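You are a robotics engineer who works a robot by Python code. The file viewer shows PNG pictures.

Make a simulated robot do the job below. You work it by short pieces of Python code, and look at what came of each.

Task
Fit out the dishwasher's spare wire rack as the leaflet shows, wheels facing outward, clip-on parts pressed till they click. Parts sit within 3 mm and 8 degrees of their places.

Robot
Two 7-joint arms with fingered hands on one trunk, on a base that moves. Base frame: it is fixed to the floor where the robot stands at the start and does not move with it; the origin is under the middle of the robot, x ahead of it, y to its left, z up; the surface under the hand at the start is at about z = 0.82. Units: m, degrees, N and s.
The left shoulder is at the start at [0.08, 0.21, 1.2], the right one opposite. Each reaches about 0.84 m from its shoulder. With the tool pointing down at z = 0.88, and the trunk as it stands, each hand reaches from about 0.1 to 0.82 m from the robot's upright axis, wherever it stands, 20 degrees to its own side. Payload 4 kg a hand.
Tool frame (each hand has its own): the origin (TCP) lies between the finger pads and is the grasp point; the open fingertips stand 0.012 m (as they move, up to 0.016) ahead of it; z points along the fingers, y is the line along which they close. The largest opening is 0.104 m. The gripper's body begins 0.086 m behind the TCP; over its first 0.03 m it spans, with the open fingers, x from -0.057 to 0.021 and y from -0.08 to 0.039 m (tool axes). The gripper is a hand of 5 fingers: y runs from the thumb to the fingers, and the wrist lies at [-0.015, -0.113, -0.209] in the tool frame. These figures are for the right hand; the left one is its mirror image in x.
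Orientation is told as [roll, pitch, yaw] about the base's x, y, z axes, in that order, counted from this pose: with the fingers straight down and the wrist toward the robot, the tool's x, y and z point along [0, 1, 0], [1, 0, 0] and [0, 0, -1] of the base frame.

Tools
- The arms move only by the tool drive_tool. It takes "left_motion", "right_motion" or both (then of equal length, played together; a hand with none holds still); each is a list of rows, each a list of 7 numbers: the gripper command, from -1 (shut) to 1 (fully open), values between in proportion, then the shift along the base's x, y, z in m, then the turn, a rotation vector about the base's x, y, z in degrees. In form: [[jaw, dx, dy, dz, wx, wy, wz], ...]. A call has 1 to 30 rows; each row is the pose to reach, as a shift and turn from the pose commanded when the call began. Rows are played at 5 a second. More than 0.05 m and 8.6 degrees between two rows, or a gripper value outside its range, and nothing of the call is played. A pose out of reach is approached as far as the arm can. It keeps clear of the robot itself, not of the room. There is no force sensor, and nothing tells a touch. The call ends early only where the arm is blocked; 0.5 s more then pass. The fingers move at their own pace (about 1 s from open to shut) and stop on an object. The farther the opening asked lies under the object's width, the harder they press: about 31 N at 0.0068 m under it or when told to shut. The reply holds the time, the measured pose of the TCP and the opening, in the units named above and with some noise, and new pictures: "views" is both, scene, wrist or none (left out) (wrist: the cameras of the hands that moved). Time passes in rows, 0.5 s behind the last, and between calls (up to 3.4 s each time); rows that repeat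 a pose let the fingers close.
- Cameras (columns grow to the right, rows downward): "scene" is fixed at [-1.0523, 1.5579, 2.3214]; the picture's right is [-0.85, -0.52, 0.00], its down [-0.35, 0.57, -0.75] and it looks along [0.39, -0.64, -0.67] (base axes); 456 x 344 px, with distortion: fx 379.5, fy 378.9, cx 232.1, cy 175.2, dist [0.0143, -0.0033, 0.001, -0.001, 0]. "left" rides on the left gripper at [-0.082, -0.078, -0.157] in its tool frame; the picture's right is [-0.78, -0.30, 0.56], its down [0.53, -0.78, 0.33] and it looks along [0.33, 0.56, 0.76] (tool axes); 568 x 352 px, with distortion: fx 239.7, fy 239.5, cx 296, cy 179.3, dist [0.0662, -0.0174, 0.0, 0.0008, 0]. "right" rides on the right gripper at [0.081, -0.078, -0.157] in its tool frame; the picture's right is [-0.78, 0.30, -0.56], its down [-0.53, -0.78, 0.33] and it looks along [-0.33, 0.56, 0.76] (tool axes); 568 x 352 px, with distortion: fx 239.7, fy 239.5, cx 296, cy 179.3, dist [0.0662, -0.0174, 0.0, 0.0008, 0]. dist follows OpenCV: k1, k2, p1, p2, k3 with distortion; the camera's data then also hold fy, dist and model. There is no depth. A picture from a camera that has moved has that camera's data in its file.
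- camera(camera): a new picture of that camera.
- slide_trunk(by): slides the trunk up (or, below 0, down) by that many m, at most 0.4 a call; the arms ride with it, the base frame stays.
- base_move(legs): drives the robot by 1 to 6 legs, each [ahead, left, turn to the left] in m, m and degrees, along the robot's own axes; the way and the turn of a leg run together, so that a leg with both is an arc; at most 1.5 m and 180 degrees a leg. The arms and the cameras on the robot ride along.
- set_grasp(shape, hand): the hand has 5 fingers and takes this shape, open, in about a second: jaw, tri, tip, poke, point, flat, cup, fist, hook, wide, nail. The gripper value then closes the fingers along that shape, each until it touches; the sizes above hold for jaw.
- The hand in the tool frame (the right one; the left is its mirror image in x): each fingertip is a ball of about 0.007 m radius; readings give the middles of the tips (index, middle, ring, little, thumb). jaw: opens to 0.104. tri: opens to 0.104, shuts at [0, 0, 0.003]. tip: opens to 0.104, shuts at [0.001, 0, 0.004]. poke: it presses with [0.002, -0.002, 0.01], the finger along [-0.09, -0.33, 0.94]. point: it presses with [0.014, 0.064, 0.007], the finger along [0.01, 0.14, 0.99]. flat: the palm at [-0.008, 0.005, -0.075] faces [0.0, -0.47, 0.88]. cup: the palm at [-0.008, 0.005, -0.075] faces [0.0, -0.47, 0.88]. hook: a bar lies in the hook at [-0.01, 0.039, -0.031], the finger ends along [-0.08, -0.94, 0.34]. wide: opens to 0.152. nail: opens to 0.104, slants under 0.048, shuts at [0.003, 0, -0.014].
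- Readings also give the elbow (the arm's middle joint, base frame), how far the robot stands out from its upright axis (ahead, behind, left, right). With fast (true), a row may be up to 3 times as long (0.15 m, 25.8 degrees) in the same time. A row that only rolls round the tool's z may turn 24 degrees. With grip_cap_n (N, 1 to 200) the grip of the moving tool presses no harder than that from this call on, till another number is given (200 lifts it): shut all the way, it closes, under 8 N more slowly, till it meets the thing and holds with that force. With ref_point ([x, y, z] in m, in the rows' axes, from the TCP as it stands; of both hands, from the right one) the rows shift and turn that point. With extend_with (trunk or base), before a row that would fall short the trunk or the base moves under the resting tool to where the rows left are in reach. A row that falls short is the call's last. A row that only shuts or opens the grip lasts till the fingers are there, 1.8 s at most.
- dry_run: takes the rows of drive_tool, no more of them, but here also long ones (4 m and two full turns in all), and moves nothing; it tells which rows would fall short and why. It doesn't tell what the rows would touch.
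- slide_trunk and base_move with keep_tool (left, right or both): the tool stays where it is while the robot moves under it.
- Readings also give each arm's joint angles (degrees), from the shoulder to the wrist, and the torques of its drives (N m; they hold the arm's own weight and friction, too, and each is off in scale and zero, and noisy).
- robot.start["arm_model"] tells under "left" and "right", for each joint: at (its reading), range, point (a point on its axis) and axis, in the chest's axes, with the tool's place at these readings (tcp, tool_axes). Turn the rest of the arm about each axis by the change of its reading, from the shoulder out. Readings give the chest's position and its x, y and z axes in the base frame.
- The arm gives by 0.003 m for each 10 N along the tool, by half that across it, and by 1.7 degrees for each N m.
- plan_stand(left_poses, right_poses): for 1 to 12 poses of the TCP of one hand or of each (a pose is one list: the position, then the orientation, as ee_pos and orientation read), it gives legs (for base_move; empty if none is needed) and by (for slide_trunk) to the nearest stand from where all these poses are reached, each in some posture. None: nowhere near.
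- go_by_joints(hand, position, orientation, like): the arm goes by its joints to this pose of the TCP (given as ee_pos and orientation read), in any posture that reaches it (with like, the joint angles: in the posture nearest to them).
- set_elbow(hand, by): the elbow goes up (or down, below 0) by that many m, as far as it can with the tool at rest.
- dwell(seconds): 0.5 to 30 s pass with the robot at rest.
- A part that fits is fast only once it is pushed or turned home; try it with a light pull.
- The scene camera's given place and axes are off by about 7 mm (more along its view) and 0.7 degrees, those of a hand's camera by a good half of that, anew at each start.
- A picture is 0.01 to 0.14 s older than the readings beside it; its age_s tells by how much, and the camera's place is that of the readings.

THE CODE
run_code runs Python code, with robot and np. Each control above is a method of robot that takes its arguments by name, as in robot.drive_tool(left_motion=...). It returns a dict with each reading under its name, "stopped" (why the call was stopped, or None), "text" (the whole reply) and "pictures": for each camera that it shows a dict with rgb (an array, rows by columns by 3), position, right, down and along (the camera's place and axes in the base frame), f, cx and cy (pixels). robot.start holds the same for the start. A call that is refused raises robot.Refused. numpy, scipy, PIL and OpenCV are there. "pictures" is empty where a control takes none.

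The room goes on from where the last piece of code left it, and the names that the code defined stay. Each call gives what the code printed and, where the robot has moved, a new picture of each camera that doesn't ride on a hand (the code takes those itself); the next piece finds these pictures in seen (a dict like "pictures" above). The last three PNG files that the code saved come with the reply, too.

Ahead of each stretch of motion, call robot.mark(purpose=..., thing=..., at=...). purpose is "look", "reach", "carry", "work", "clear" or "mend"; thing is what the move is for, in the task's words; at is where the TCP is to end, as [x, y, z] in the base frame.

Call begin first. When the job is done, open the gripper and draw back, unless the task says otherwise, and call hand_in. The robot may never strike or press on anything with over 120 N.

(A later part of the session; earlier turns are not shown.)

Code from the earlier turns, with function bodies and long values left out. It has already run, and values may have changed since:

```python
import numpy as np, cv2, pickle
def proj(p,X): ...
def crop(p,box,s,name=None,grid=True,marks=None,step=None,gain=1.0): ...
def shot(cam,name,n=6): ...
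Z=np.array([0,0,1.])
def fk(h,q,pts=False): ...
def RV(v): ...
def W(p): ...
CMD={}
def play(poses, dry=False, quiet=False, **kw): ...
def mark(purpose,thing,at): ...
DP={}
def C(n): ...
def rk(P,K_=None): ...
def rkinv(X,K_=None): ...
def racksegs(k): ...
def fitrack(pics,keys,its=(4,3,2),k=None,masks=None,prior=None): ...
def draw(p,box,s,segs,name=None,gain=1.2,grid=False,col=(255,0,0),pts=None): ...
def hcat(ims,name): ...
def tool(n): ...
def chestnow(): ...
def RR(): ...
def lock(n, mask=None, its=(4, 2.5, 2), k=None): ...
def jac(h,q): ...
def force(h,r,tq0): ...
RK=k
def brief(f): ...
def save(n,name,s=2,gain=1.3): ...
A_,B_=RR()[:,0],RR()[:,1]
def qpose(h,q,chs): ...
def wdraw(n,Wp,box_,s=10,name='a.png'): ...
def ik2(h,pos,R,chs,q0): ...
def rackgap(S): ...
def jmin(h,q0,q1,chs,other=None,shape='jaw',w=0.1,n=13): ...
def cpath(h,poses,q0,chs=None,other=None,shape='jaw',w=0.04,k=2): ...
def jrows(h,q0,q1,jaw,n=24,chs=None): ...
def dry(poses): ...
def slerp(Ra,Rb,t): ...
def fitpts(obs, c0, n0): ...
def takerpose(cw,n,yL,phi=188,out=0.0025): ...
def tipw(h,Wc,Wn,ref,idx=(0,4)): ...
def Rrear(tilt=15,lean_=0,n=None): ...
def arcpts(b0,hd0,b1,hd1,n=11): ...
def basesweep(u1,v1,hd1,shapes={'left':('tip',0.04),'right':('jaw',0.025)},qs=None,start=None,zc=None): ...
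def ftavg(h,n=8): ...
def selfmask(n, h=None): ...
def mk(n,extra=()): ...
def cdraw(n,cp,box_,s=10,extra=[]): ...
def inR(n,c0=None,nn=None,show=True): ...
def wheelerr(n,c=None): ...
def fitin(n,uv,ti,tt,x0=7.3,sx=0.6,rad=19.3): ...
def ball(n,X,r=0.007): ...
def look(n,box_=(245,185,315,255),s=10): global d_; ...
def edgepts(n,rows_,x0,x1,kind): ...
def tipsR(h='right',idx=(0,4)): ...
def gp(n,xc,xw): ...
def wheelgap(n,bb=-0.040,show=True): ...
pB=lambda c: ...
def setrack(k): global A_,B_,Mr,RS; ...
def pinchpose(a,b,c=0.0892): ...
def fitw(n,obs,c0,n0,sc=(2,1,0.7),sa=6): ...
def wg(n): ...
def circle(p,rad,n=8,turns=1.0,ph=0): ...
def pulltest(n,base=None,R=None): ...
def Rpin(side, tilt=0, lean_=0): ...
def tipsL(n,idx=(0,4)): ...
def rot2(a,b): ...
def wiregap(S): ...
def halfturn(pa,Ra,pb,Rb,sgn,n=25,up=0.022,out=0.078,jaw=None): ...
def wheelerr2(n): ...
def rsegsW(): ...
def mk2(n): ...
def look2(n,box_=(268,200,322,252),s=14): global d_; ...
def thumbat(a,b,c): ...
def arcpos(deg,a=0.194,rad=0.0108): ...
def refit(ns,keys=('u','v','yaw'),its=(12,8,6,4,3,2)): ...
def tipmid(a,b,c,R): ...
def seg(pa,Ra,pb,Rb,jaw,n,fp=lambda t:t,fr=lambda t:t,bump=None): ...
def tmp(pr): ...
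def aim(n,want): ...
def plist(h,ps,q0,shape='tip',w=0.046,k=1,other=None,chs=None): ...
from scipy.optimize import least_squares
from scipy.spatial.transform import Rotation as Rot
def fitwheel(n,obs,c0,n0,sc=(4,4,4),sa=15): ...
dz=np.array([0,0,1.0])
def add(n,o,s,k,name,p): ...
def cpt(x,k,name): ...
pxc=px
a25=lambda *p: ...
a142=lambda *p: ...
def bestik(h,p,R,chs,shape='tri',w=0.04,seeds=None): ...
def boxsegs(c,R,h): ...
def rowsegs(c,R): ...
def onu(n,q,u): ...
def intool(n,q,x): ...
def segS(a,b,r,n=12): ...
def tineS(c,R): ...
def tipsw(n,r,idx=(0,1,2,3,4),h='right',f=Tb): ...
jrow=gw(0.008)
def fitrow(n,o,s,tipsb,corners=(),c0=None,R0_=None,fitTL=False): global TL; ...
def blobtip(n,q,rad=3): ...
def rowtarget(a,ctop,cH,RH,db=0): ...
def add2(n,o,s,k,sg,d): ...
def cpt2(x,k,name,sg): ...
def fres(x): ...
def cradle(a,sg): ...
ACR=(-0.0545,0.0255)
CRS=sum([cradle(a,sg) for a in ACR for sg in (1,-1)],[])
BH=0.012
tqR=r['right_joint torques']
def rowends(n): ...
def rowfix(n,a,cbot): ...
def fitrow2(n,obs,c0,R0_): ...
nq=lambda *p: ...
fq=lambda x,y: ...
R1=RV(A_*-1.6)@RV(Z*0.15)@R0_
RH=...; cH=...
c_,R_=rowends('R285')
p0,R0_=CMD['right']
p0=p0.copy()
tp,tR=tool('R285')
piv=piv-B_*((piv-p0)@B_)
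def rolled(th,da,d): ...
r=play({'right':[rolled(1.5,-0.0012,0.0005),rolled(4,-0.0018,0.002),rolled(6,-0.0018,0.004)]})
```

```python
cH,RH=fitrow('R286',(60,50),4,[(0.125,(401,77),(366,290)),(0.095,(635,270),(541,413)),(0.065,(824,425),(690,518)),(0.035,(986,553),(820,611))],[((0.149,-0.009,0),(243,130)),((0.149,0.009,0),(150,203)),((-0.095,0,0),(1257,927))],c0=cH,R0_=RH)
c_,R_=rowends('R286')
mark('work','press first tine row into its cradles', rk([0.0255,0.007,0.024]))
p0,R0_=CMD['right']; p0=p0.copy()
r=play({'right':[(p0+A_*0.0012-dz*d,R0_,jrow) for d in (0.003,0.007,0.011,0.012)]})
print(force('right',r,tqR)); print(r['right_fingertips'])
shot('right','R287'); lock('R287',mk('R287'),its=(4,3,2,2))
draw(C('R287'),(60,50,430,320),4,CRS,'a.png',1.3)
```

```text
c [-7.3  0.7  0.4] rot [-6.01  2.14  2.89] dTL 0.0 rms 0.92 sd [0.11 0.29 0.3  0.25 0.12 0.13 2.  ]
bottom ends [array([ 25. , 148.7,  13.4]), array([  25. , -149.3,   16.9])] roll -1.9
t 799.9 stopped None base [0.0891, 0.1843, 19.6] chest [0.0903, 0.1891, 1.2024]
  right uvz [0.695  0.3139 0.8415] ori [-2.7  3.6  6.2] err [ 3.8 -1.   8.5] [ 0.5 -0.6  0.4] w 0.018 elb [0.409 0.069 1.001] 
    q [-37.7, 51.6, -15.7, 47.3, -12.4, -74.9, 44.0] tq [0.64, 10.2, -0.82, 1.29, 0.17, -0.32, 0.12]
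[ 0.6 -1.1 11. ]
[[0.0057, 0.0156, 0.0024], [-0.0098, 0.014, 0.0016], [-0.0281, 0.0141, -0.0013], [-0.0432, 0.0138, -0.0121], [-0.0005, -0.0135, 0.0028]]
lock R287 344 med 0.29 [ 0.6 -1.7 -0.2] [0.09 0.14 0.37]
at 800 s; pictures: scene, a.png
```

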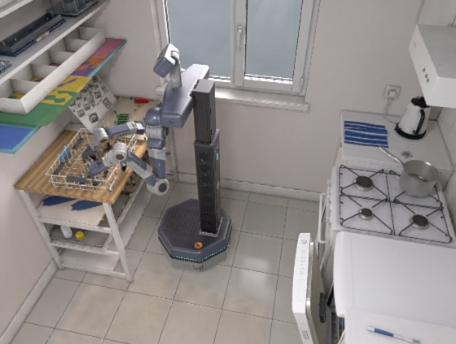

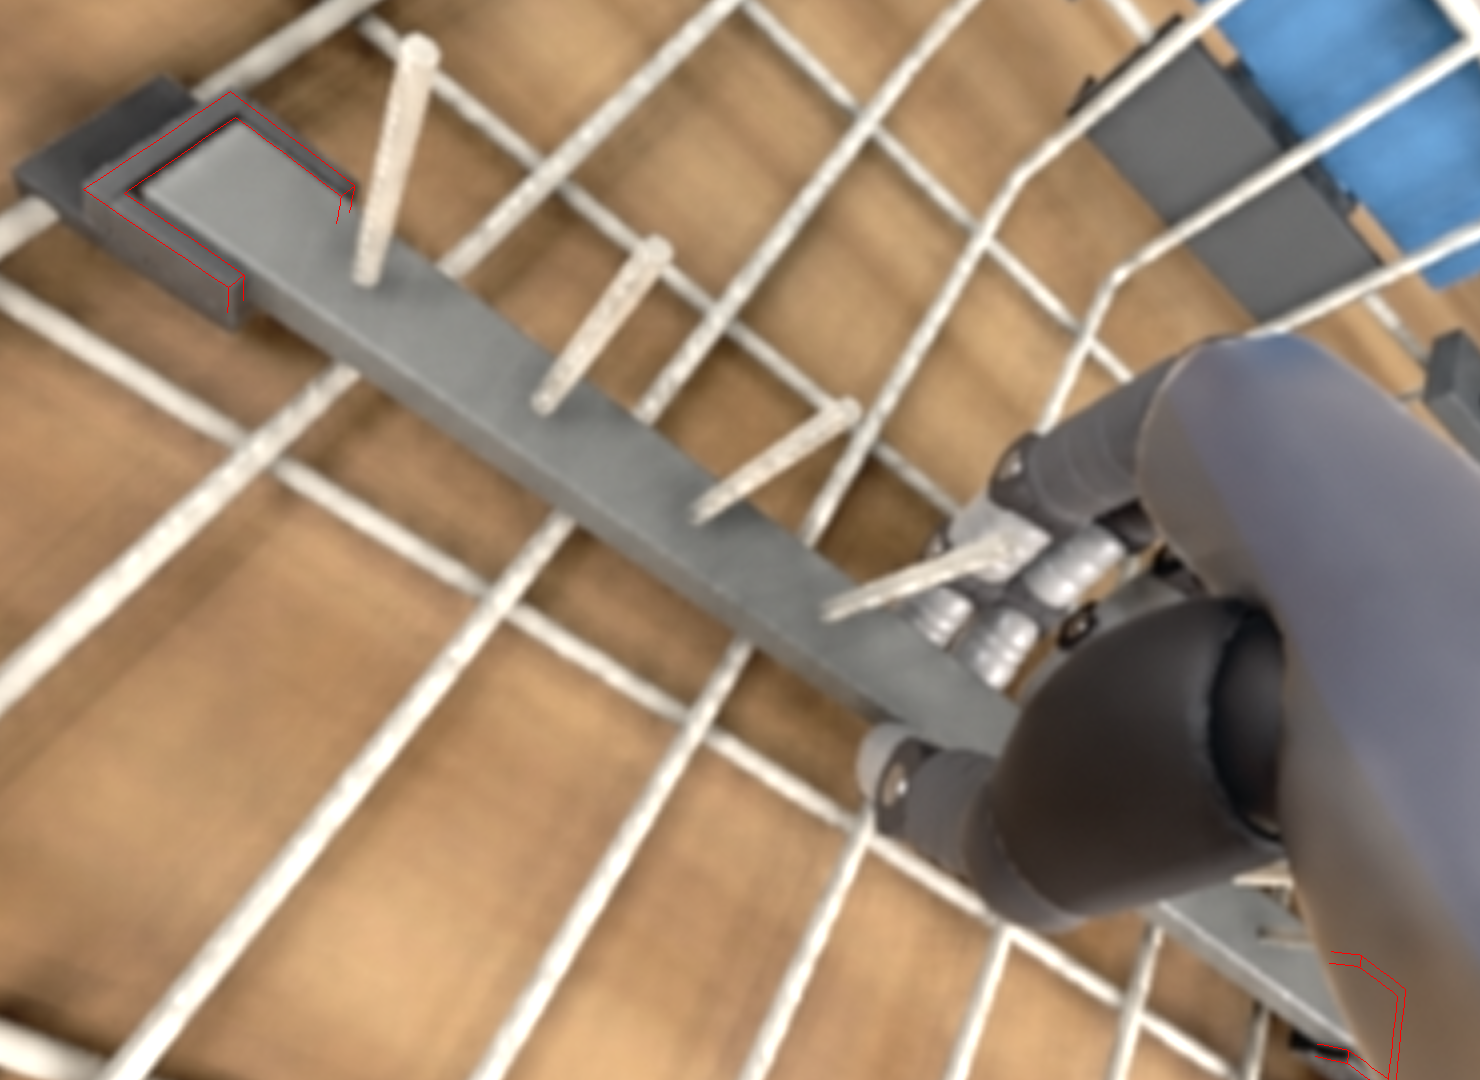

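```python
cH,RH=fitrow('R287',(60,50),4,[(0.125,(418,52),(366,280)),(0.095,(655,252),(545,408)),(0.065,(844,410),(698,516)),(0.035,(1005,543),(828,613))],[((0.149,-0.009,0),(237,122)),((0.149,0.009,0),(143,190)),((-0.095,0,0),(1262,935))],c0=cH,R0_=RH)
c_,R_=rowends('R287')
p0,R0_=CMD['right']; p0=p0.copy()
r=play({'right':[(p0-dz*d,R0_,jrow) for d in (0.003,0.006,0.007)]},grip_cap_n=22)
print(force('right',r,tqR)); print(r['right_fingertips'])
shot('right','R288'); lock('R288',mk('R288'),its=(4,3,2,2))
mark('work','light pull on first tine row', rk([0.0255,0.007,0.028]))
r=play({'right':[(p0+dz*d,R0_,jrow) for d in (-0.001,0.005,0.0085,0.0105)]})
print(force('right',r,tqR)); print(r['right_fingertips'])
shot('right','R289'); lock('R289',mk('R289'),its=(4,3,2,2))
hcat([draw(C(n),(55,50,195,170),6,CRS,None,1.6) for n in ('R288','R289')],'a.png')
```

```text
c [-7.4 -0.3 -2.3] rot [-3.65  2.67  2.83] dTL 0.0 rms 1.02 sd [0.11 0.29 0.29 0.25 0.12 0.13 2.  ]
bottom ends [array([ 25. , 148.7,  12.5]), array([  25.4, -149.3,   12.4])] roll -0.0
t 800.8 stopped None base [0.0891, 0.1843, 19.6] chest [0.0886, 0.1878, 1.2023]
  right uvz [0.6954 0.3159 0.8408] ori [-2.7  3.6  6.3] err [ 4.3  1.  14.8] [ 0.5 -0.6  0.5] w 0.0174 elb [0.406 0.071 1.002] 
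    q [-37.8, 51.8, -15.7, 46.3, -12.5, -74.1, 44.3] tq [0.53, 6.86, -0.63, -0.22, 0.5, -0.21, 0.17]
[-1.2 -2.8 17.2]
[[0.0048, 0.0136, 0.0026], [-0.0114, 0.0129, 0.0022], [-0.0274, 0.0129, -0.0002], [-0.0431, 0.0122, -0.012], [-0.0005, -0.0135, 0.0028]]
lock R288 339 med 0.31 [ 0.4  0.  -0.1] [0.08 0.14 0.3 ]
t 802.1 stopped None base [0.0891, 0.1845, 19.6] chest [0.0926, 0.191, 1.2027]
  right uvz [0.6943 0.3149 0.8455] ori [-2.8  4.3  6.2] err [ 3.2 -0.   2. ] [0.4 0.1 0.4] w 0.0157 elb [0.409 0.07  1.002] 
    q [-37.6, 51.7, -15.5, 48.0, -12.0, -75.9, 43.5] tq [1.55, 16.81, -0.12, 3.94, -1.17, -0.14, 0.13]
[0.4 2.1 0.1]
[[0.0053, 0.0157, 0.0032], [-0.011, 0.0148, 0.0023], [-0.0269, 0.0145, 0.0005], [-0.0431, 0.0122, -0.012], [0.0006, -0.0132, 0.0016]]
lock R289 342 med 0.3 [ 0.4 -1.3  0.4] [0.02 0.12 0.3 ]
at 802 s; pictures: scene, a.png
```

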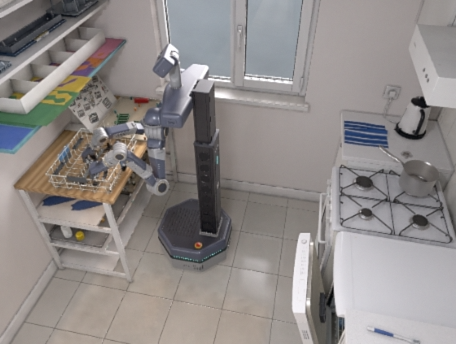

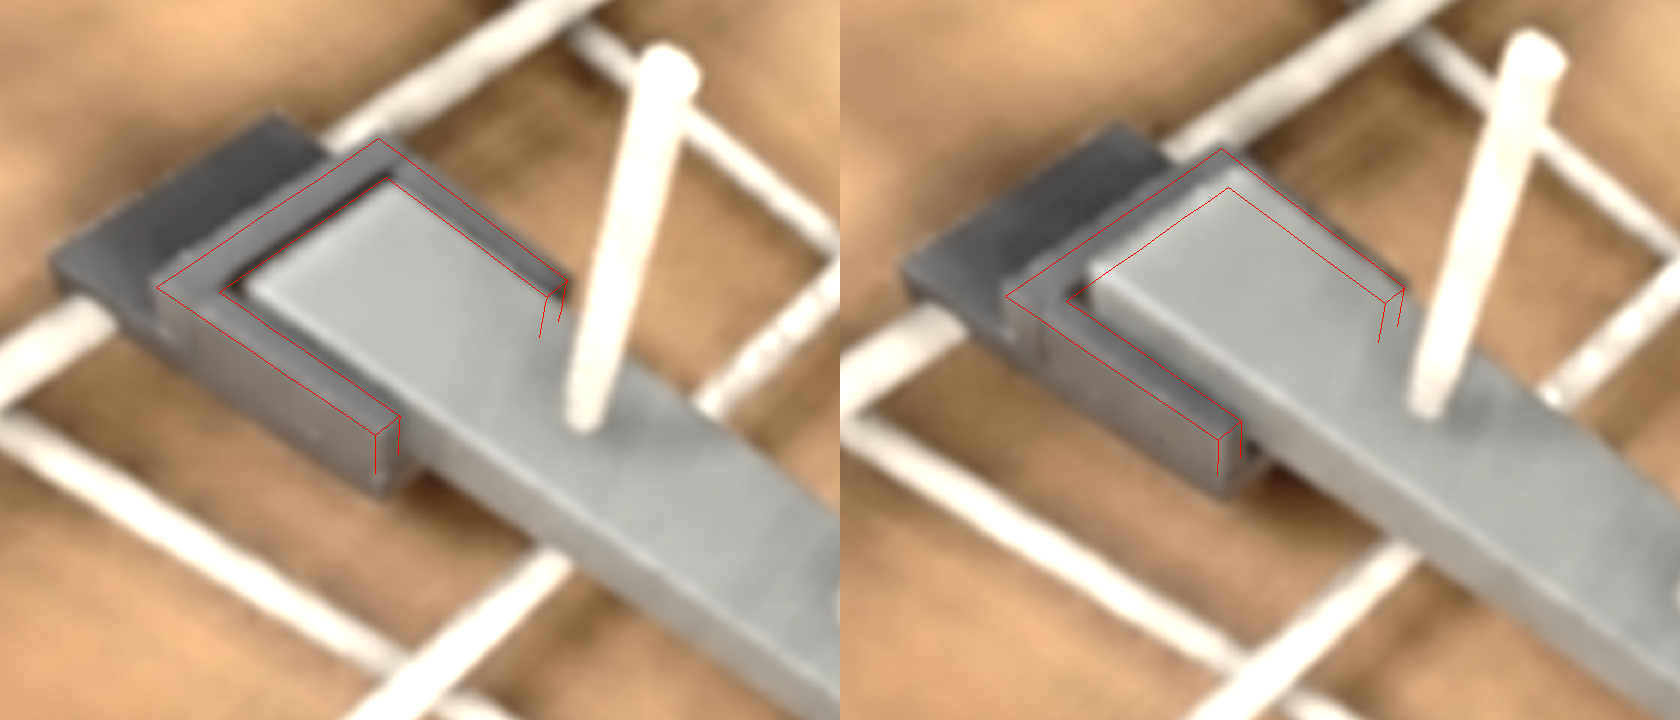

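```python
mark('work','press first tine row into its cradles', rk([0.0255,0.007,0.024]))
pq=p0.copy()   # pose of the 11 N press
r=play({'right':[(pq+dz*d,R0_,jrow) for d in (0.006,0.0,-0.007,-0.014,-0.019)]},grip_cap_n=31)
print(force('right',r,tqR)); print(r['right_fingertips'])
shot('right','R290'); lock('R290',mk('R290'),its=(4,3,2,2)); tipsw('R290',r,f=rkinv)
mark('work','light pull on first tine row', rk([0.0255,0.007,0.028]))
r=play({'right':[(pq+dz*d,R0_,jrow) for d in (-0.009,0.001,0.0075,0.0105)]},grip_cap_n=14)
print(force('right',r,tqR)); print(r['right_fingertips'])
shot('right','R291'); lock('R291',mk('R291'),its=(4,3,2,2))
hcat([draw(C(n),(55,50,195,170),6,CRS,None,1.6) for n in ('R290','R291')],'a.png')
```

```text
t 803.6 stopped None base [0.0891, 0.1842, 19.6] chest [0.0871, 0.1867, 1.2018]
  right uvz [0.6966 0.3166 0.8407] ori [-2.9  3.1  6.1] err [ 5.4  1.8 26.7] [ 0.4 -1.1  0.3] w 0.0146 elb [0.409 0.072 1.005] 
    q [-38.1, 52.2, -15.7, 45.0, -13.0, -73.3, 44.9] tq [0.33, -3.0, -0.36, -4.64, 1.94, -0.56, 0.16]
[-2.9 -6.  33.8]
[[0.0058, 0.0124, 0.0028], [-0.0111, 0.0115, 0.0021], [-0.0281, 0.0108, -0.0001], [-0.0435, 0.0121, -0.0122], [-0.001, -0.0154, 0.0021]]
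lock R290 339 med 0.31 [ 0.5 -1.  -0.8] [0.11 0.12 0.35]
[[38.6, 14.4, 16.0], [38.5, -2.5, 17.5], [38.8, -19.4, 20.5], [41.4, -34.1, 33.2], [11.2, 6.4, 18.5]]
t 804.9 stopped None base [0.0892, 0.1845, 19.6] chest [0.0915, 0.1903, 1.2013]
  right uvz [0.6946 0.3162 0.8453] ori [-3.3  4.2  5.8] err [3.4 1.3 1.8] [-0.1 -0.1  0.1] w 0.0136 elb [0.41  0.072 1.003] 
    q [-38.0, 52.0, -15.5, 47.3, -12.5, -76.2, 43.9] tq [-0.4, 17.46, -0.34, 4.26, -0.42, -0.22, 0.15]
[ 3.7  0.6 -1.3]
[[0.0066, 0.0151, 0.0039], [-0.0106, 0.0141, 0.0034], [-0.0267, 0.0136, 0.0006], [-0.0435, 0.0121, -0.0122], [0.0, -0.0127, 0.0032]]
lock R291 346 med 0.31 [-0.4 -1.6 -1.5] [0.04 0.15 0.32]
at 805 s; pictures: scene, a.png
```

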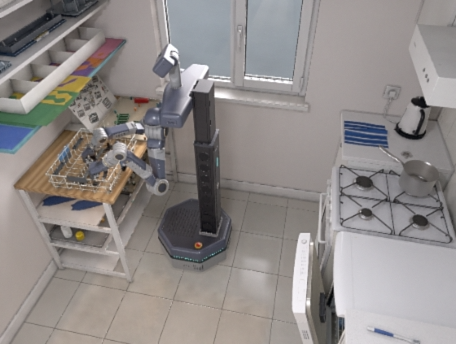

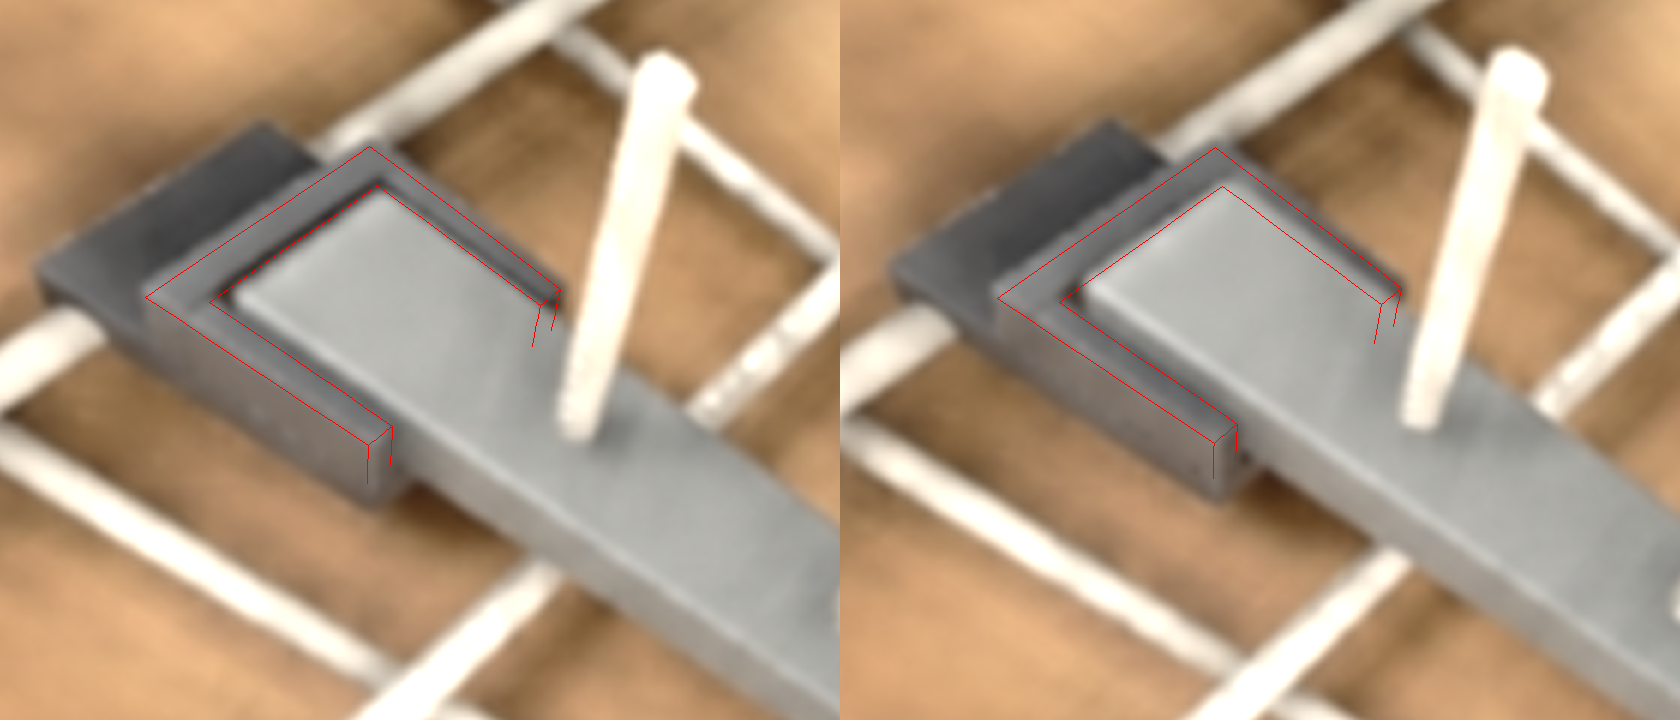

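```python
mark('carry','first tine row to the front cradles', rk([ACR[0],0.007,0.028]))
p0,R0_=CMD['right']; p0=p0.copy()
pf=p0-A_*0.080
ps=[(p0+dz*0.008,R0_,jrow),(p0+dz*0.018-A_*0.002,R0_,jrow),(p0+dz*0.022-A_*0.025,R0_,jrow),(p0+dz*0.022-A_*0.055,R0_,jrow),(pf+dz*0.019+A_*0.004,R0_,jrow),(pf+dz*0.014,R0_,jrow),(pf+dz*0.013,R0_,jrow)]
q=plist('right',ps,r['right_joint angles'],shape='jaw',w=0.016,k=3)
r=play({'right':ps}); tqR=r['right_joint torques']
shot('right','R292'); lock('R292',mk('R292'),its=(4,3,2,2))
draw(C('R292'),(60,50,430,320),4,CRS,'a.png',1.3)
```

```text
0 [21.  8. 31.] room 0.195 tab 0.019 rackH -0.018 wireH 103.400 rackA 0.040  e 0.000 [-38.  53. -15.  47. -12. -77.  44.]
3 [-34.   8.  45.] room 0.226 tab 0.033 rackH -0.016 wireH 90.400 rackA 0.041  e 0.001 [-40.  46. -17.  63. -14. -87.  46.]
6 [-59.   8.  36.] room 0.252 tab 0.024 rackH -0.018 wireH 69.800 rackA 0.040  e 0.000 [-41.  42. -17.  68. -15. -88.  47.]
t 806.5 stopped None base [0.0892, 0.1844, 19.6] chest [0.0941, 0.1911, 1.2029]
  right uvz [0.6189 0.3085 0.8611] ori [-3.2  3.9  5.9] err [ 7.6 -1.2  4.6] [-0.  -0.3  0.1] w 0.0138 elb [0.374 0.054 0.966] 
    q [-40.7, 41.8, -17.1, 68.5, -15.4, -88.6, 46.5] tq [-2.08, 9.81, -2.27, 3.59, 1.68, -1.36, 0.16]
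lock R292 92 med 0.41 [-0.4 -2.   0.7] [ 0.56  0.08 -0.49]
at 807 s; pictures: scene, a.png
```

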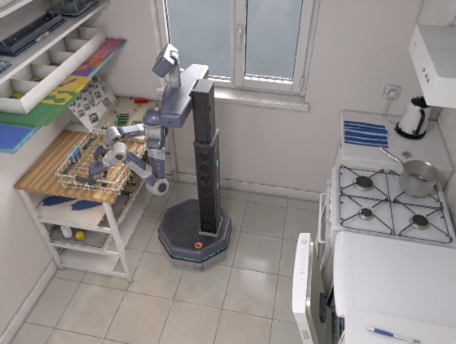

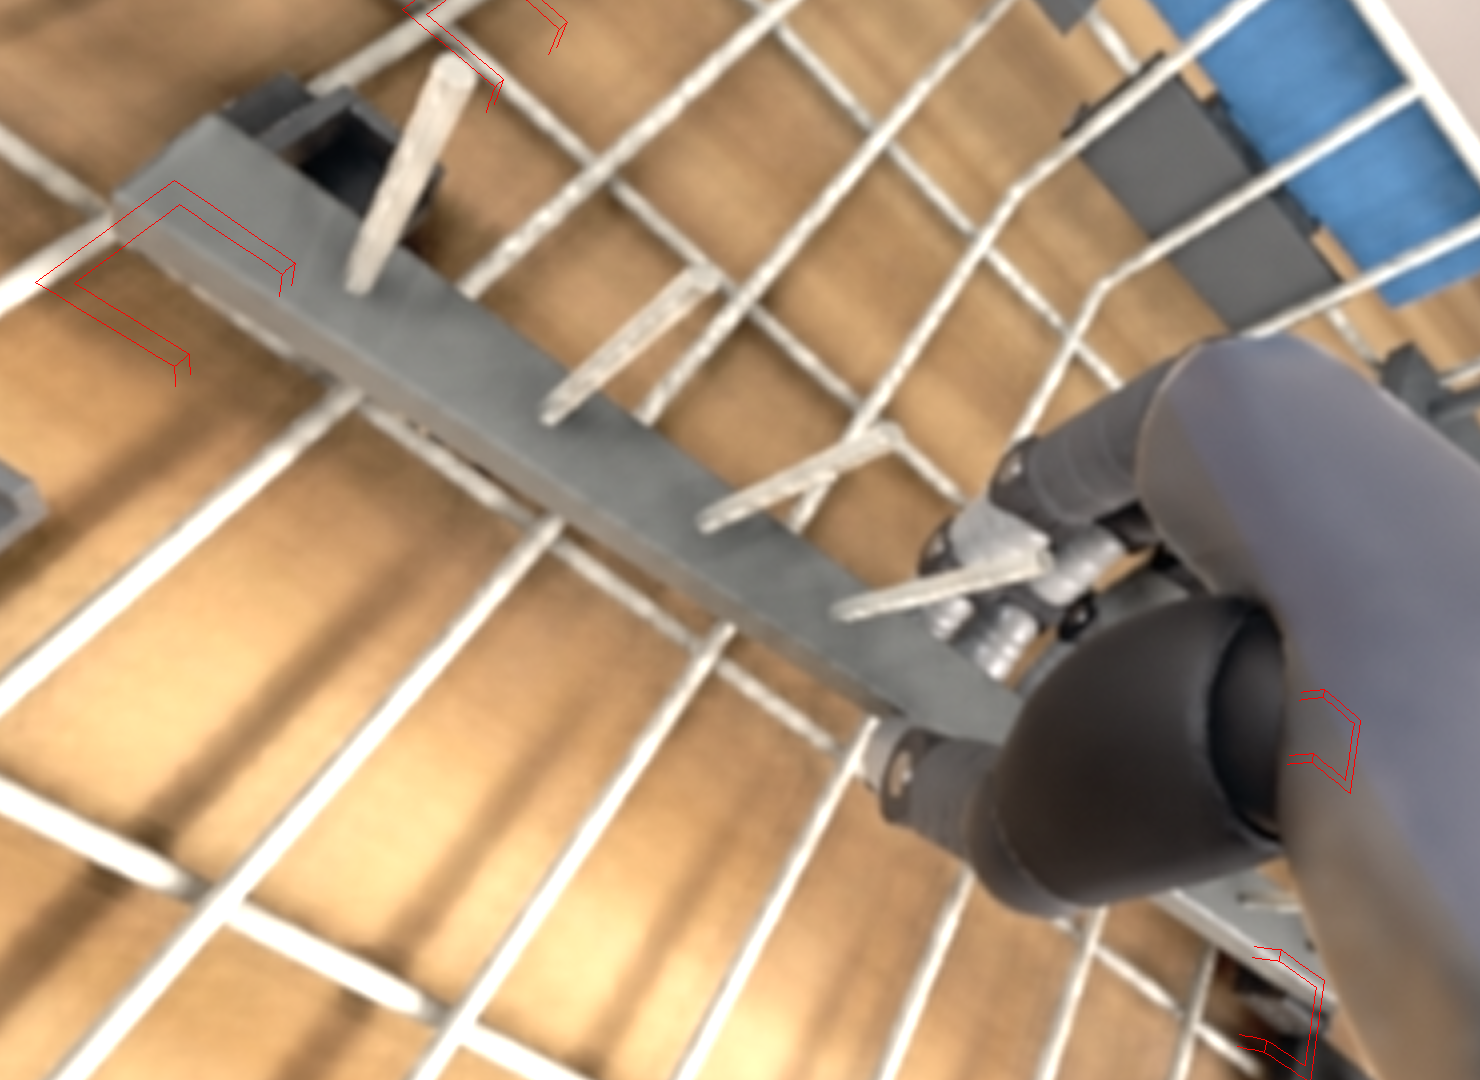

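```python
print('F',force('right',r,[0.4,15.0,-0.6,4.5,-0.6,0.1,0.16]))
brief(fitrack)
shot('left','L203'); shot('scene','S9')
save('R292','a.png'); save('L203','b.png'); crop(C('S9'),(20,100,180,230),8,'c.png',grid=False,gain=1.2)
```

```text
F [ 9.9 -0.   4.2]
fitrack : dict k copy to_bool pop_jump RK call1 =>k; its get_iter for_iter =>sr; enumerate pics call1 get_iter i p swap build_li swap get_iter for_iter unpack_s =>i, p; ridges p k sr, masks pop_jump None jump_for masks, i [] call4 list_app jump_bac swap =>p; =>i; =>R_; np array|self keys get_iter a swap build_li swap get_iter for_iter =>a; k a [] list_app jump_bac swap =>a; call1 =>x0; np array|self keys get_iter a swap build_li swap get_iter for_iter =>a, a; 'yaw' bool(==) pop_jump 1 jump_for 0.001 list_app jump_bac swap =>a; call1 =>sc; R_ k keys pics sc x0 build_tu <code object f at 0x55a0a make_fun set_func =>f; least_squares f np zeros|self len keys call1 call1 'cauchy' 0.5 ('loss', 'f_scale') call4 =>s; k update|self zip keys map float x0 s x sc * + call2 call2 call1 jump_bac print 'n' R_ get_iter r swap build_li swap get_iter for_iter =>r; len r call1 list_app jump_bac swap =>r; 'med' np median|self np abs|self s fun call1 call1 round|self 3 call1 keys get_iter a swap build_ma swap get_iter for_iter =>a, a; round k a [] 4 call2 map_add jump_bac swap =>a; call5 k RET swap swap =>p; =>i; reraise swap swap =>a; reraise swap swap =>a; reraise swap swap =>r; reraise swap swap =>a; reraise

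Traceback (most recent call last):
  File "code520", line 4, in <module>
    save('R292','a.png'); save('L203','b.png'); crop(C('S9'),(20,100,180,230),8,'c.png',grid=False,gain=1.2)
                                                     ~^^^^^^
KeyError: 'scene'
at 807 s; pictures: a.png, b.png
```

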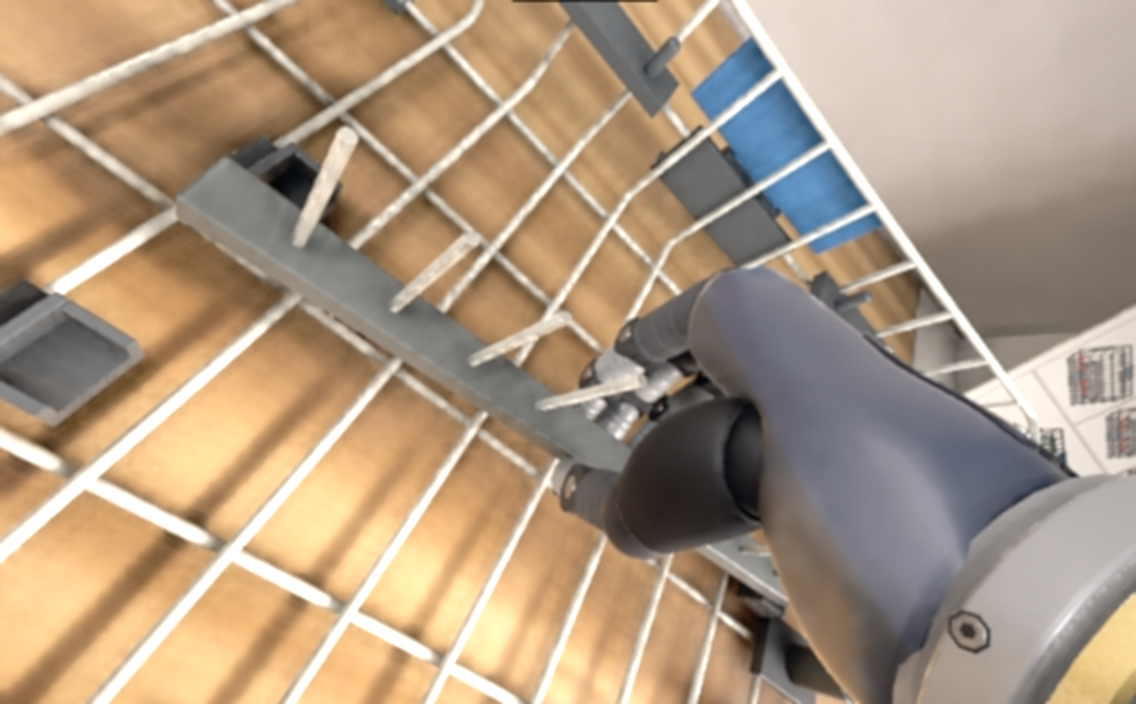

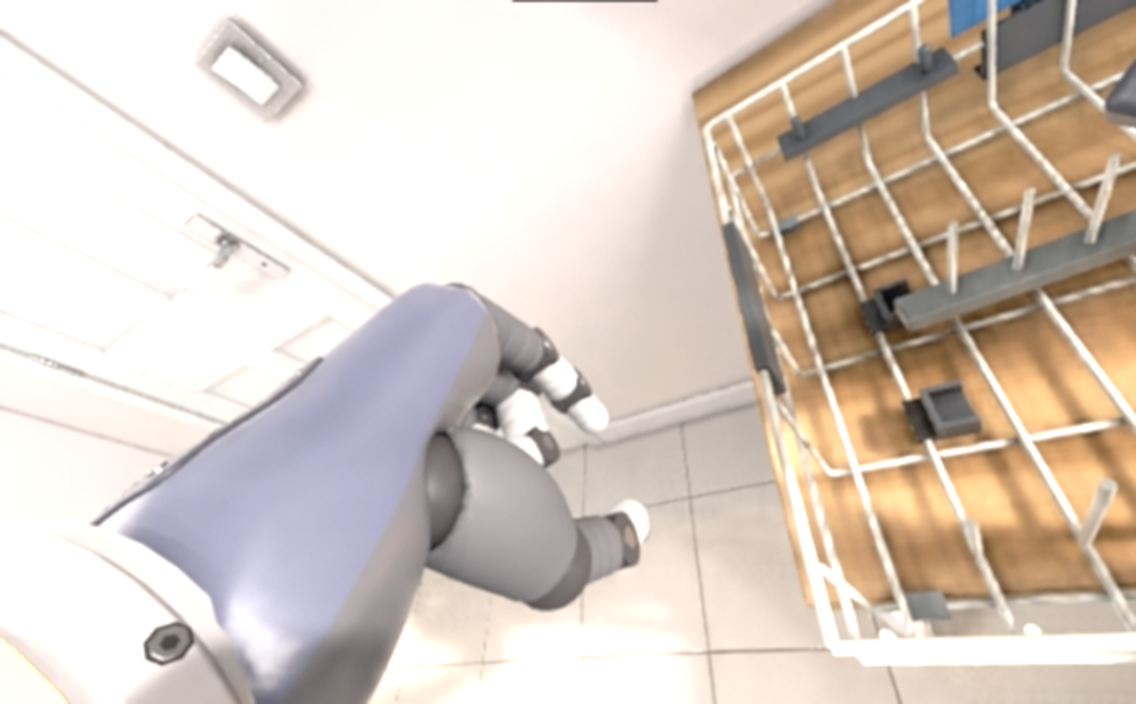

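```python
RKprev=dict(RK)
for n in ('R292','L203'): DP.pop(n,None)
# rough pose from cradle corners
def rough(obs):
    def f(x):
        k=dict(RK); k.update(u=x[0],v=x[1],yaw=x[2])
        return np.concatenate([np.ravel(proj(C(n),rk(P,k)))-q for n,P,q in obs])
    s=least_squares(f,[RK['u']-0.06,RK['v'],RK['yaw']],x_scale=[0.001,0.001,0.3]); print(s.x,s.fun.round(1)); k=dict(RK); k.update(u=s.x[0],v=s.x[1],yaw=s.x[2]); return k
k=rough([('R292',(0.0255+0.0126,0.1538,0.022),pxc((60,50),4,(347,90))),('R292',(-0.0545+0.0126,0.135,0.022),(69.5,173.5)),('L203',(0.1765,0.218,0.112),(353,63)),('L203',(-0.0545+0.0126,0.135,0.022),(480,191))])
setrack(k)
k=refit(['R292','L203'],keys=('u','v','yaw'),its=(8,6,4,3,2)); 
k2=fitrack([C('R292'),C('L203')],['u','v','yaw','z'],its=(3,2),k=k,masks=[mk('R292'),mk('L203')])
setrack(k); print(RK['u'],RK['v'],RK['yaw'])
CRS=sum([cradle(a,sg) for a in ACR for sg in (1,-1)],[])
edge=[(W([0.466,0.0,0.82]),W([0.466,0.53,0.82])),(W([0.466,0.53,0.82]),W([1.06,0.53,0.82]))]
try: RS2=racksegs(RK)
except Exception as ex: print(ex); RS2=[]
draw(C('L203'),(330,0,568,352),4,CRS+edge+list(RS2),'a.png',1.0)
crop(C('L203'),(400,250,568,352),8,'b.png',gain=0.9,grid=False)
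```

```text
[0.61359101 0.30058471 1.13822211] [-0.4  1.2 -0.6 -0.9 -0.6 -0.2  1.  -1.9]
n [352, 413] med 0.505 {'u': 0.613, 'v': 0.3018, 'yaw': 0.7286}
n [362, 414] med 0.493 {'u': 0.6118, 'v': 0.3019, 'yaw': 0.6926, 'z': 0.822}
0.6130204358779657 0.3018027032253697 0.7285895668595884
at 807 s; pictures: a.png, b.png
```

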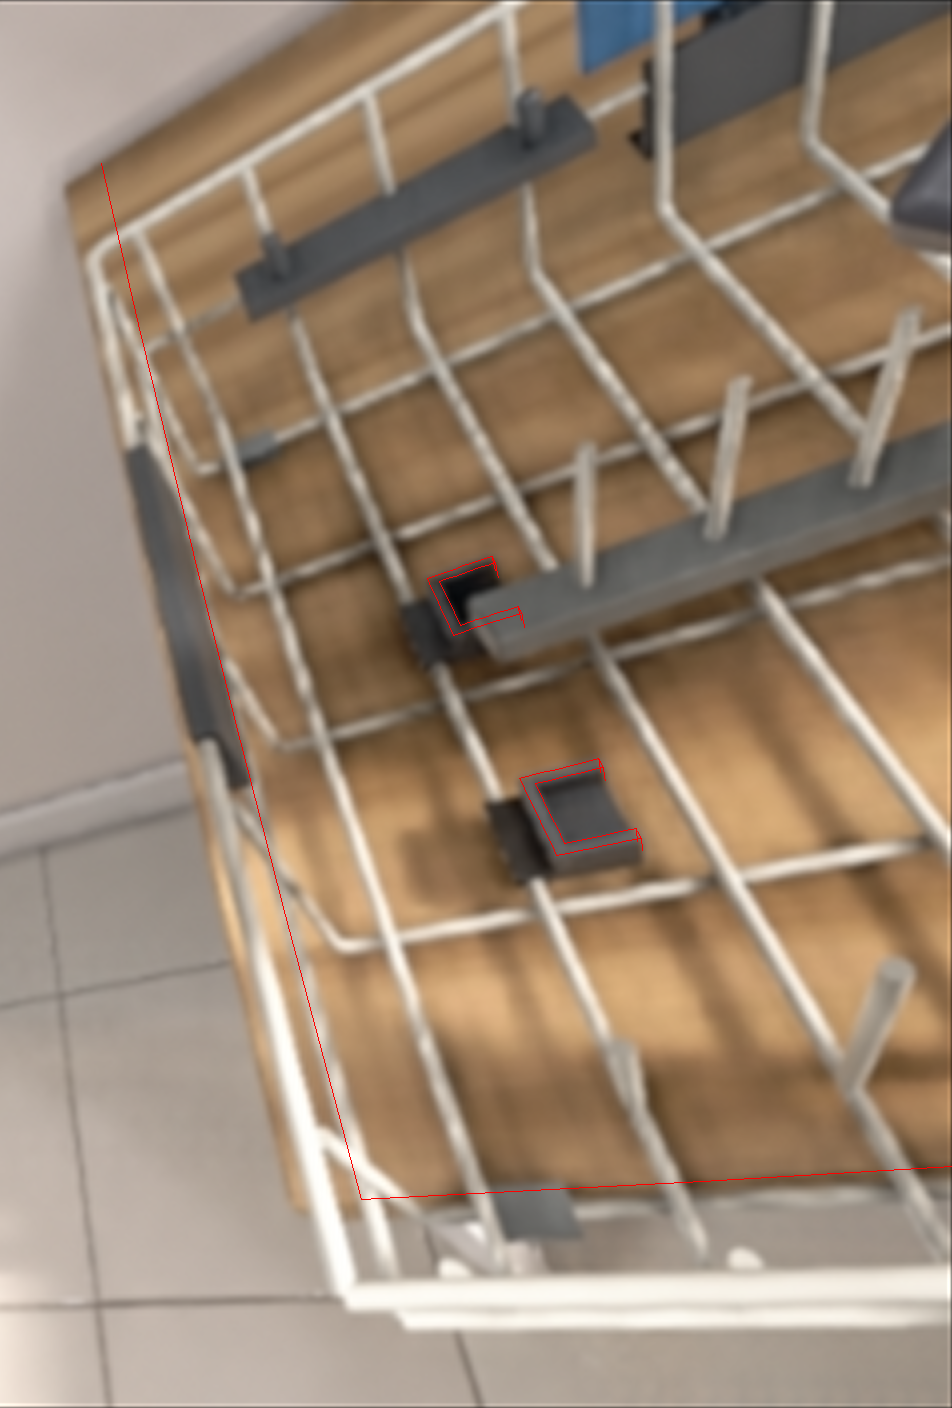

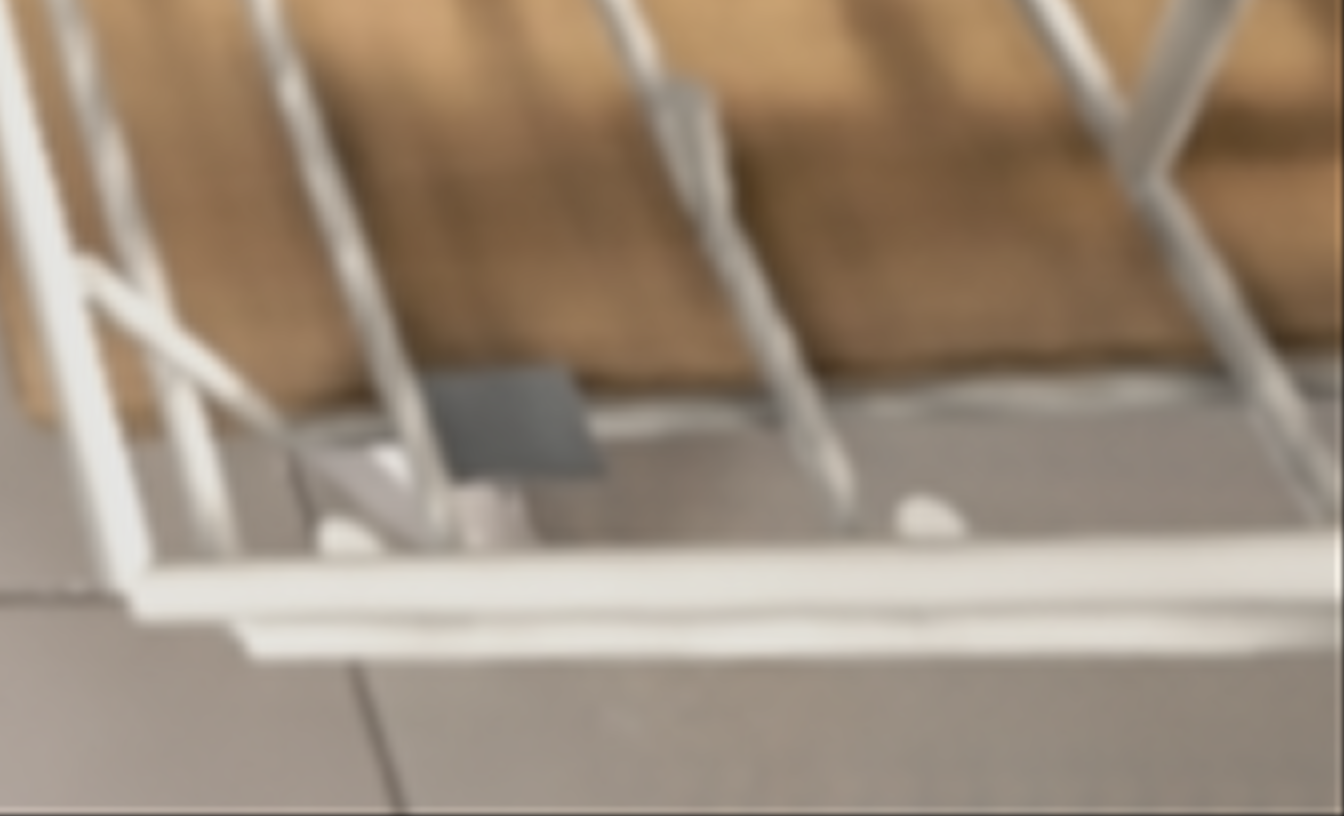

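```python
lock('R292',mk('R292'),its=(4,3,2,2)); lock('L203',mk('L203'),its=(4,3,2,2))
cH,RH=fitrow('R292',(60,50),4,[(0.125,(455,70),(358,287)),(0.095,(705,275),(552,417)),(0.065,(885,437),(706,525)),(0.035,(1043,560),(840,612))],[((0.149,-0.009,0),(213,115)),((0.149,0.009,0),(113,192)),((-0.095,0,0),(1247,900)),((-0.125,0,0),(1312,947))],c0=np.array([-0.007,0.001,-0.004]),R0_=RH)
c_,R_=rowends('R292'); tipsw('R292',r,f=rkinv)
hcat([draw(C('R292'),(330,240,450,350),7,rowsegs(c_,R_)+CRS,None,1.6),crop(C('R292'),(330,240,450,350),7,None,gain=1.8,grid=False)],'a.png')
draw(C('L203'),(420,60,568,230),6,rowsegs(c_,R_)+CRS,'b.png',1.2)
```

```text
lock R292 379 med 0.27 [ 0.1  0.3 -0.9] [0.13 0.24 0.02]
lock L203 416 med 0.17 [ 0.9  0.4 -0.6] [-0.18 -0.11 -0.04]
c [-8.8  1.6 -1.9] rot [-3.4   6.83 -0.77] dTL 0.0 rms 1.22 sd [0.1  0.23 0.24 0.23 0.1  0.11 2.  ]
bottom ends [array([ -5.5, 147.7,  41.1]), array([  25.2, -148.1,   21.3])] roll 0.8
[[22.5, 14.0, 36.4], [24.5, -2.2, 36.5], [26.2, -17.6, 40.8], [24.3, -33.9, 54.6], [-4.0, 5.2, 39.9]]
at 807 s; pictures: a.png, b.png
```

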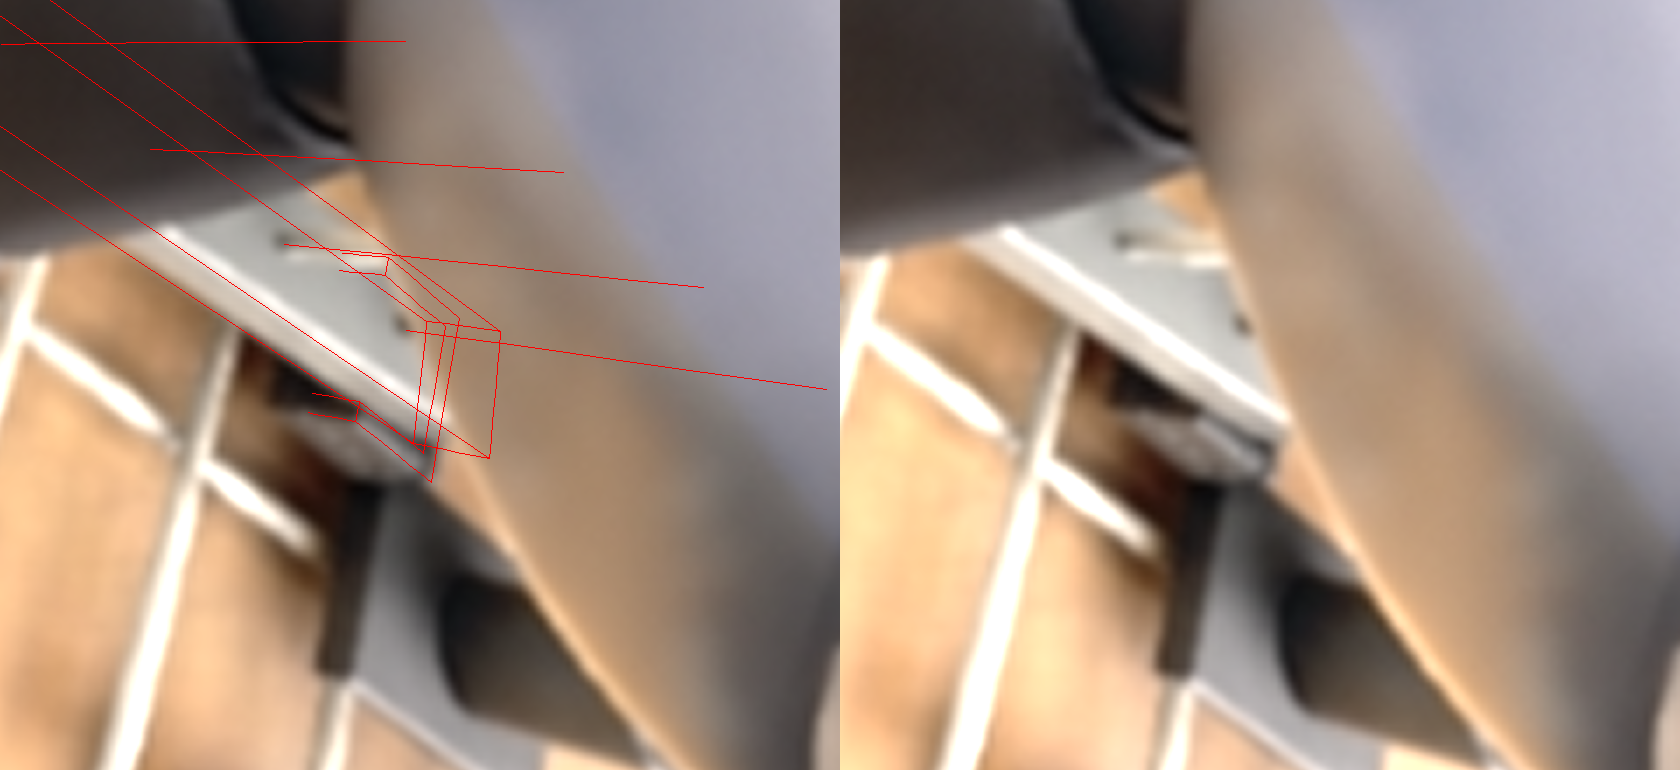

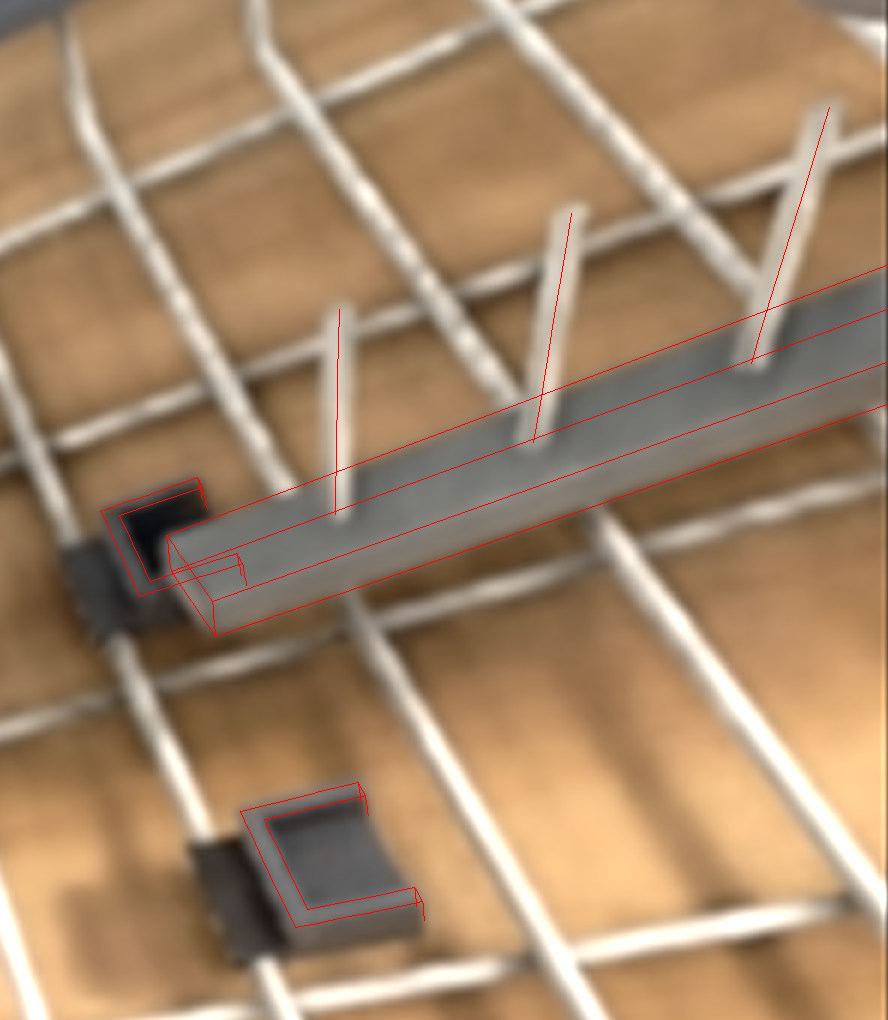

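```python
brief(jac); brief(fk)
q=np.array(r['right_joint angles']); chs=chestnow()
p,R,P=qpose('right',q,chs)
Jv=[];Jw=[]
for i in range(7):
    d=np.zeros(7); d[i]=0.01; p2,R2,_=qpose('right',q+d,chs)
    Jv.append((p2-p)/np.radians(0.01)); Jw.append(Rot.from_matrix(R2@R.T).as_rotvec()/np.radians(0.01))
J6=np.c_[np.array(Jv)@RR(),np.array(Jw)@RR()]
print(J6.round(3))
dt=np.array(r['right_joint torques'])-np.array([0.85,15.7,-0.1,4.3,-0.8,0.45,0.18])
w_=np.array([1,1,1,1.3,3,3,8])
Wr=-np.linalg.lstsq(J6*w_[:,None],dt*w_,rcond=None)[0]; print('wrench',Wr.round(2),'res',(J6@-Wr-dt).round(2))
print('line offset',np.cross(Wr[:3],Wr[3:])/(Wr[:3]@Wr[:3]))
print([(rkinv(x)*1000).round() for x in P])
```

```text
jac : fk h, q call2 unpack_s =>t0, R0_; build_li =>J; range 7 call1 get_iter for_iter =>i; np array|self q float call2 =>q2, q2; i copy copy [] 0.05 += swap swap =>; fk h, q2 call2 unpack_s =>t, R; J append|self t, t0 - np radians|self 0.05 call1 / call1 jump_bac chestnow call0 1 [] np array|self J call1 T @ RET

fk : AM h [] =>m; np eye|self 4 call1 =>M; build_li =>P; range 7 call1 get_iter for_iter =>i; np array|self m 'point' [] i [] call1 =>p; np array|self m 'axis' [] i [] call1 =>a, a; np linalg norm|self a call1 / =>a; P append|self M None 3 build_sl None 3 build_sl build_tu [] p @ M None 3 build_sl 3 build_tu [] + call1 cv2 Rodrigues|self a np radians|self q, i [] m 'at' [] i [] - call1 * call1 0 [] =>R; np eye|self 4 call1 =>A, R; A None 3 build_sl None 3 build_sl build_tu =>; p, R p @ - A None 3 build_sl 3 build_tu =>; M, A @ =>M; jump_bac M None 3 build_sl None 3 build_sl build_tu [] np array|self m 'tcp' [] call1 @ M None 3 build_sl 3 build_tu [] + =>tcp, M; None 3 build_sl None 3 build_sl build_tu [] np array|self m 'tool_axes' [] call1 T @ =>R; pts to_bool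 pop_jump tcp, R np array|self P call1 build_tu RET tcp, R build_tu RET

[[ 0.364 -0.392 -0.    -0.001 -0.001 -1.   ]
 [ 0.258  0.219  0.535  0.647 -0.763 -0.   ]
 [ 0.126 -0.12   0.016  0.508  0.431 -0.746]
 [ 0.011  0.129  0.34   0.786 -0.587  0.196]
 [-0.176  0.143 -0.072  0.515  0.796  0.319]
 [ 0.125  0.187  0.069  0.666 -0.606  0.435]
 [ 0.009  0.037  0.006  0.551  0.008 -0.834]]
wrench [15.25  6.48  3.94 -1.45  0.68 -0.5 ] res [-0.59 -0.12  1.04  0.   -0.07  0.01 -0.01]
line offset [-0.02051122  0.00674331  0.06823834]
[array([-387., -359.,  453.]), array([-387., -359.,  383.]), array([-342., -320.,  316.]), array([-242., -244.,  146.]), array([-200., -170.,  195.]), array([-94.,  -8., 260.]), array([-56.,  -7., 202.])]
at 807 s; pictures: none, as the robot has not moved
```

```python
mark('mend','free the first tine row from its cradle', rk([0.0255,0.007,0.042]))
p0,R0_=CMD['right']; p0=p0.copy()
R1=RV(Z*-3.9)@R0_
tqB=[0.85,15.9,-0.1,4.3,-0.8,0.45,0.18]
r=play({'right':[(p0+A_*(0.0195*t)+dz*0.003*t,slerp(R0_,R1,t),jrow) for t in (0.3,0.65,0.9,1.0)]})
print(force('right',r,tqB)); print(r['right_fingertips'])
shot('right','R293'); shot('left','L204')
setrack(refit(['R293','L204'],its=(5,3,2))); CRS=sum([cradle(a,sg) for a in ACR for sg in (1,-1)],[])
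lock('R293',mk('R293'),its=(4,3,2,2))
draw(C('R293'),(60,50,430,320),4,CRS,'a.png',1.3)
```

```text
t 807.6 stopped None base [0.089, 0.1843, 19.6] chest [0.0905, 0.19, 1.2027]
  right uvz [0.6323 0.3085 0.8627] ori [-2.9  4.7  2.1] err [ 1.5 -1.4  3.2] [0.2 0.5 0.2] w 0.0131 elb [0.383 0.064 0.975] 
    q [-40.8, 44.8, -16.1, 63.5, -15.6, -88.5, 49.2] tq [0.68, 15.74, -0.13, 4.14, -0.91, 0.14, 0.27]
[ 0.8  1.1 -0.4]
[[0.0064, 0.0122, 0.0041], [-0.0106, 0.014, 0.0026], [-0.0272, 0.0141, -0.0003], [-0.0435, 0.0121, -0.0122], [-0.0001, -0.0156, 0.0035]]
n [354, 328] med 0.7 {'u': 0.612, 'v': 0.3013, 'yaw': 0.4958}
lock R293 357 med 0.27 [ 0.2 -0.3 -0.8] [ 0.06  0.19 -0.03]
at 808 s; pictures: scene, a.png
```

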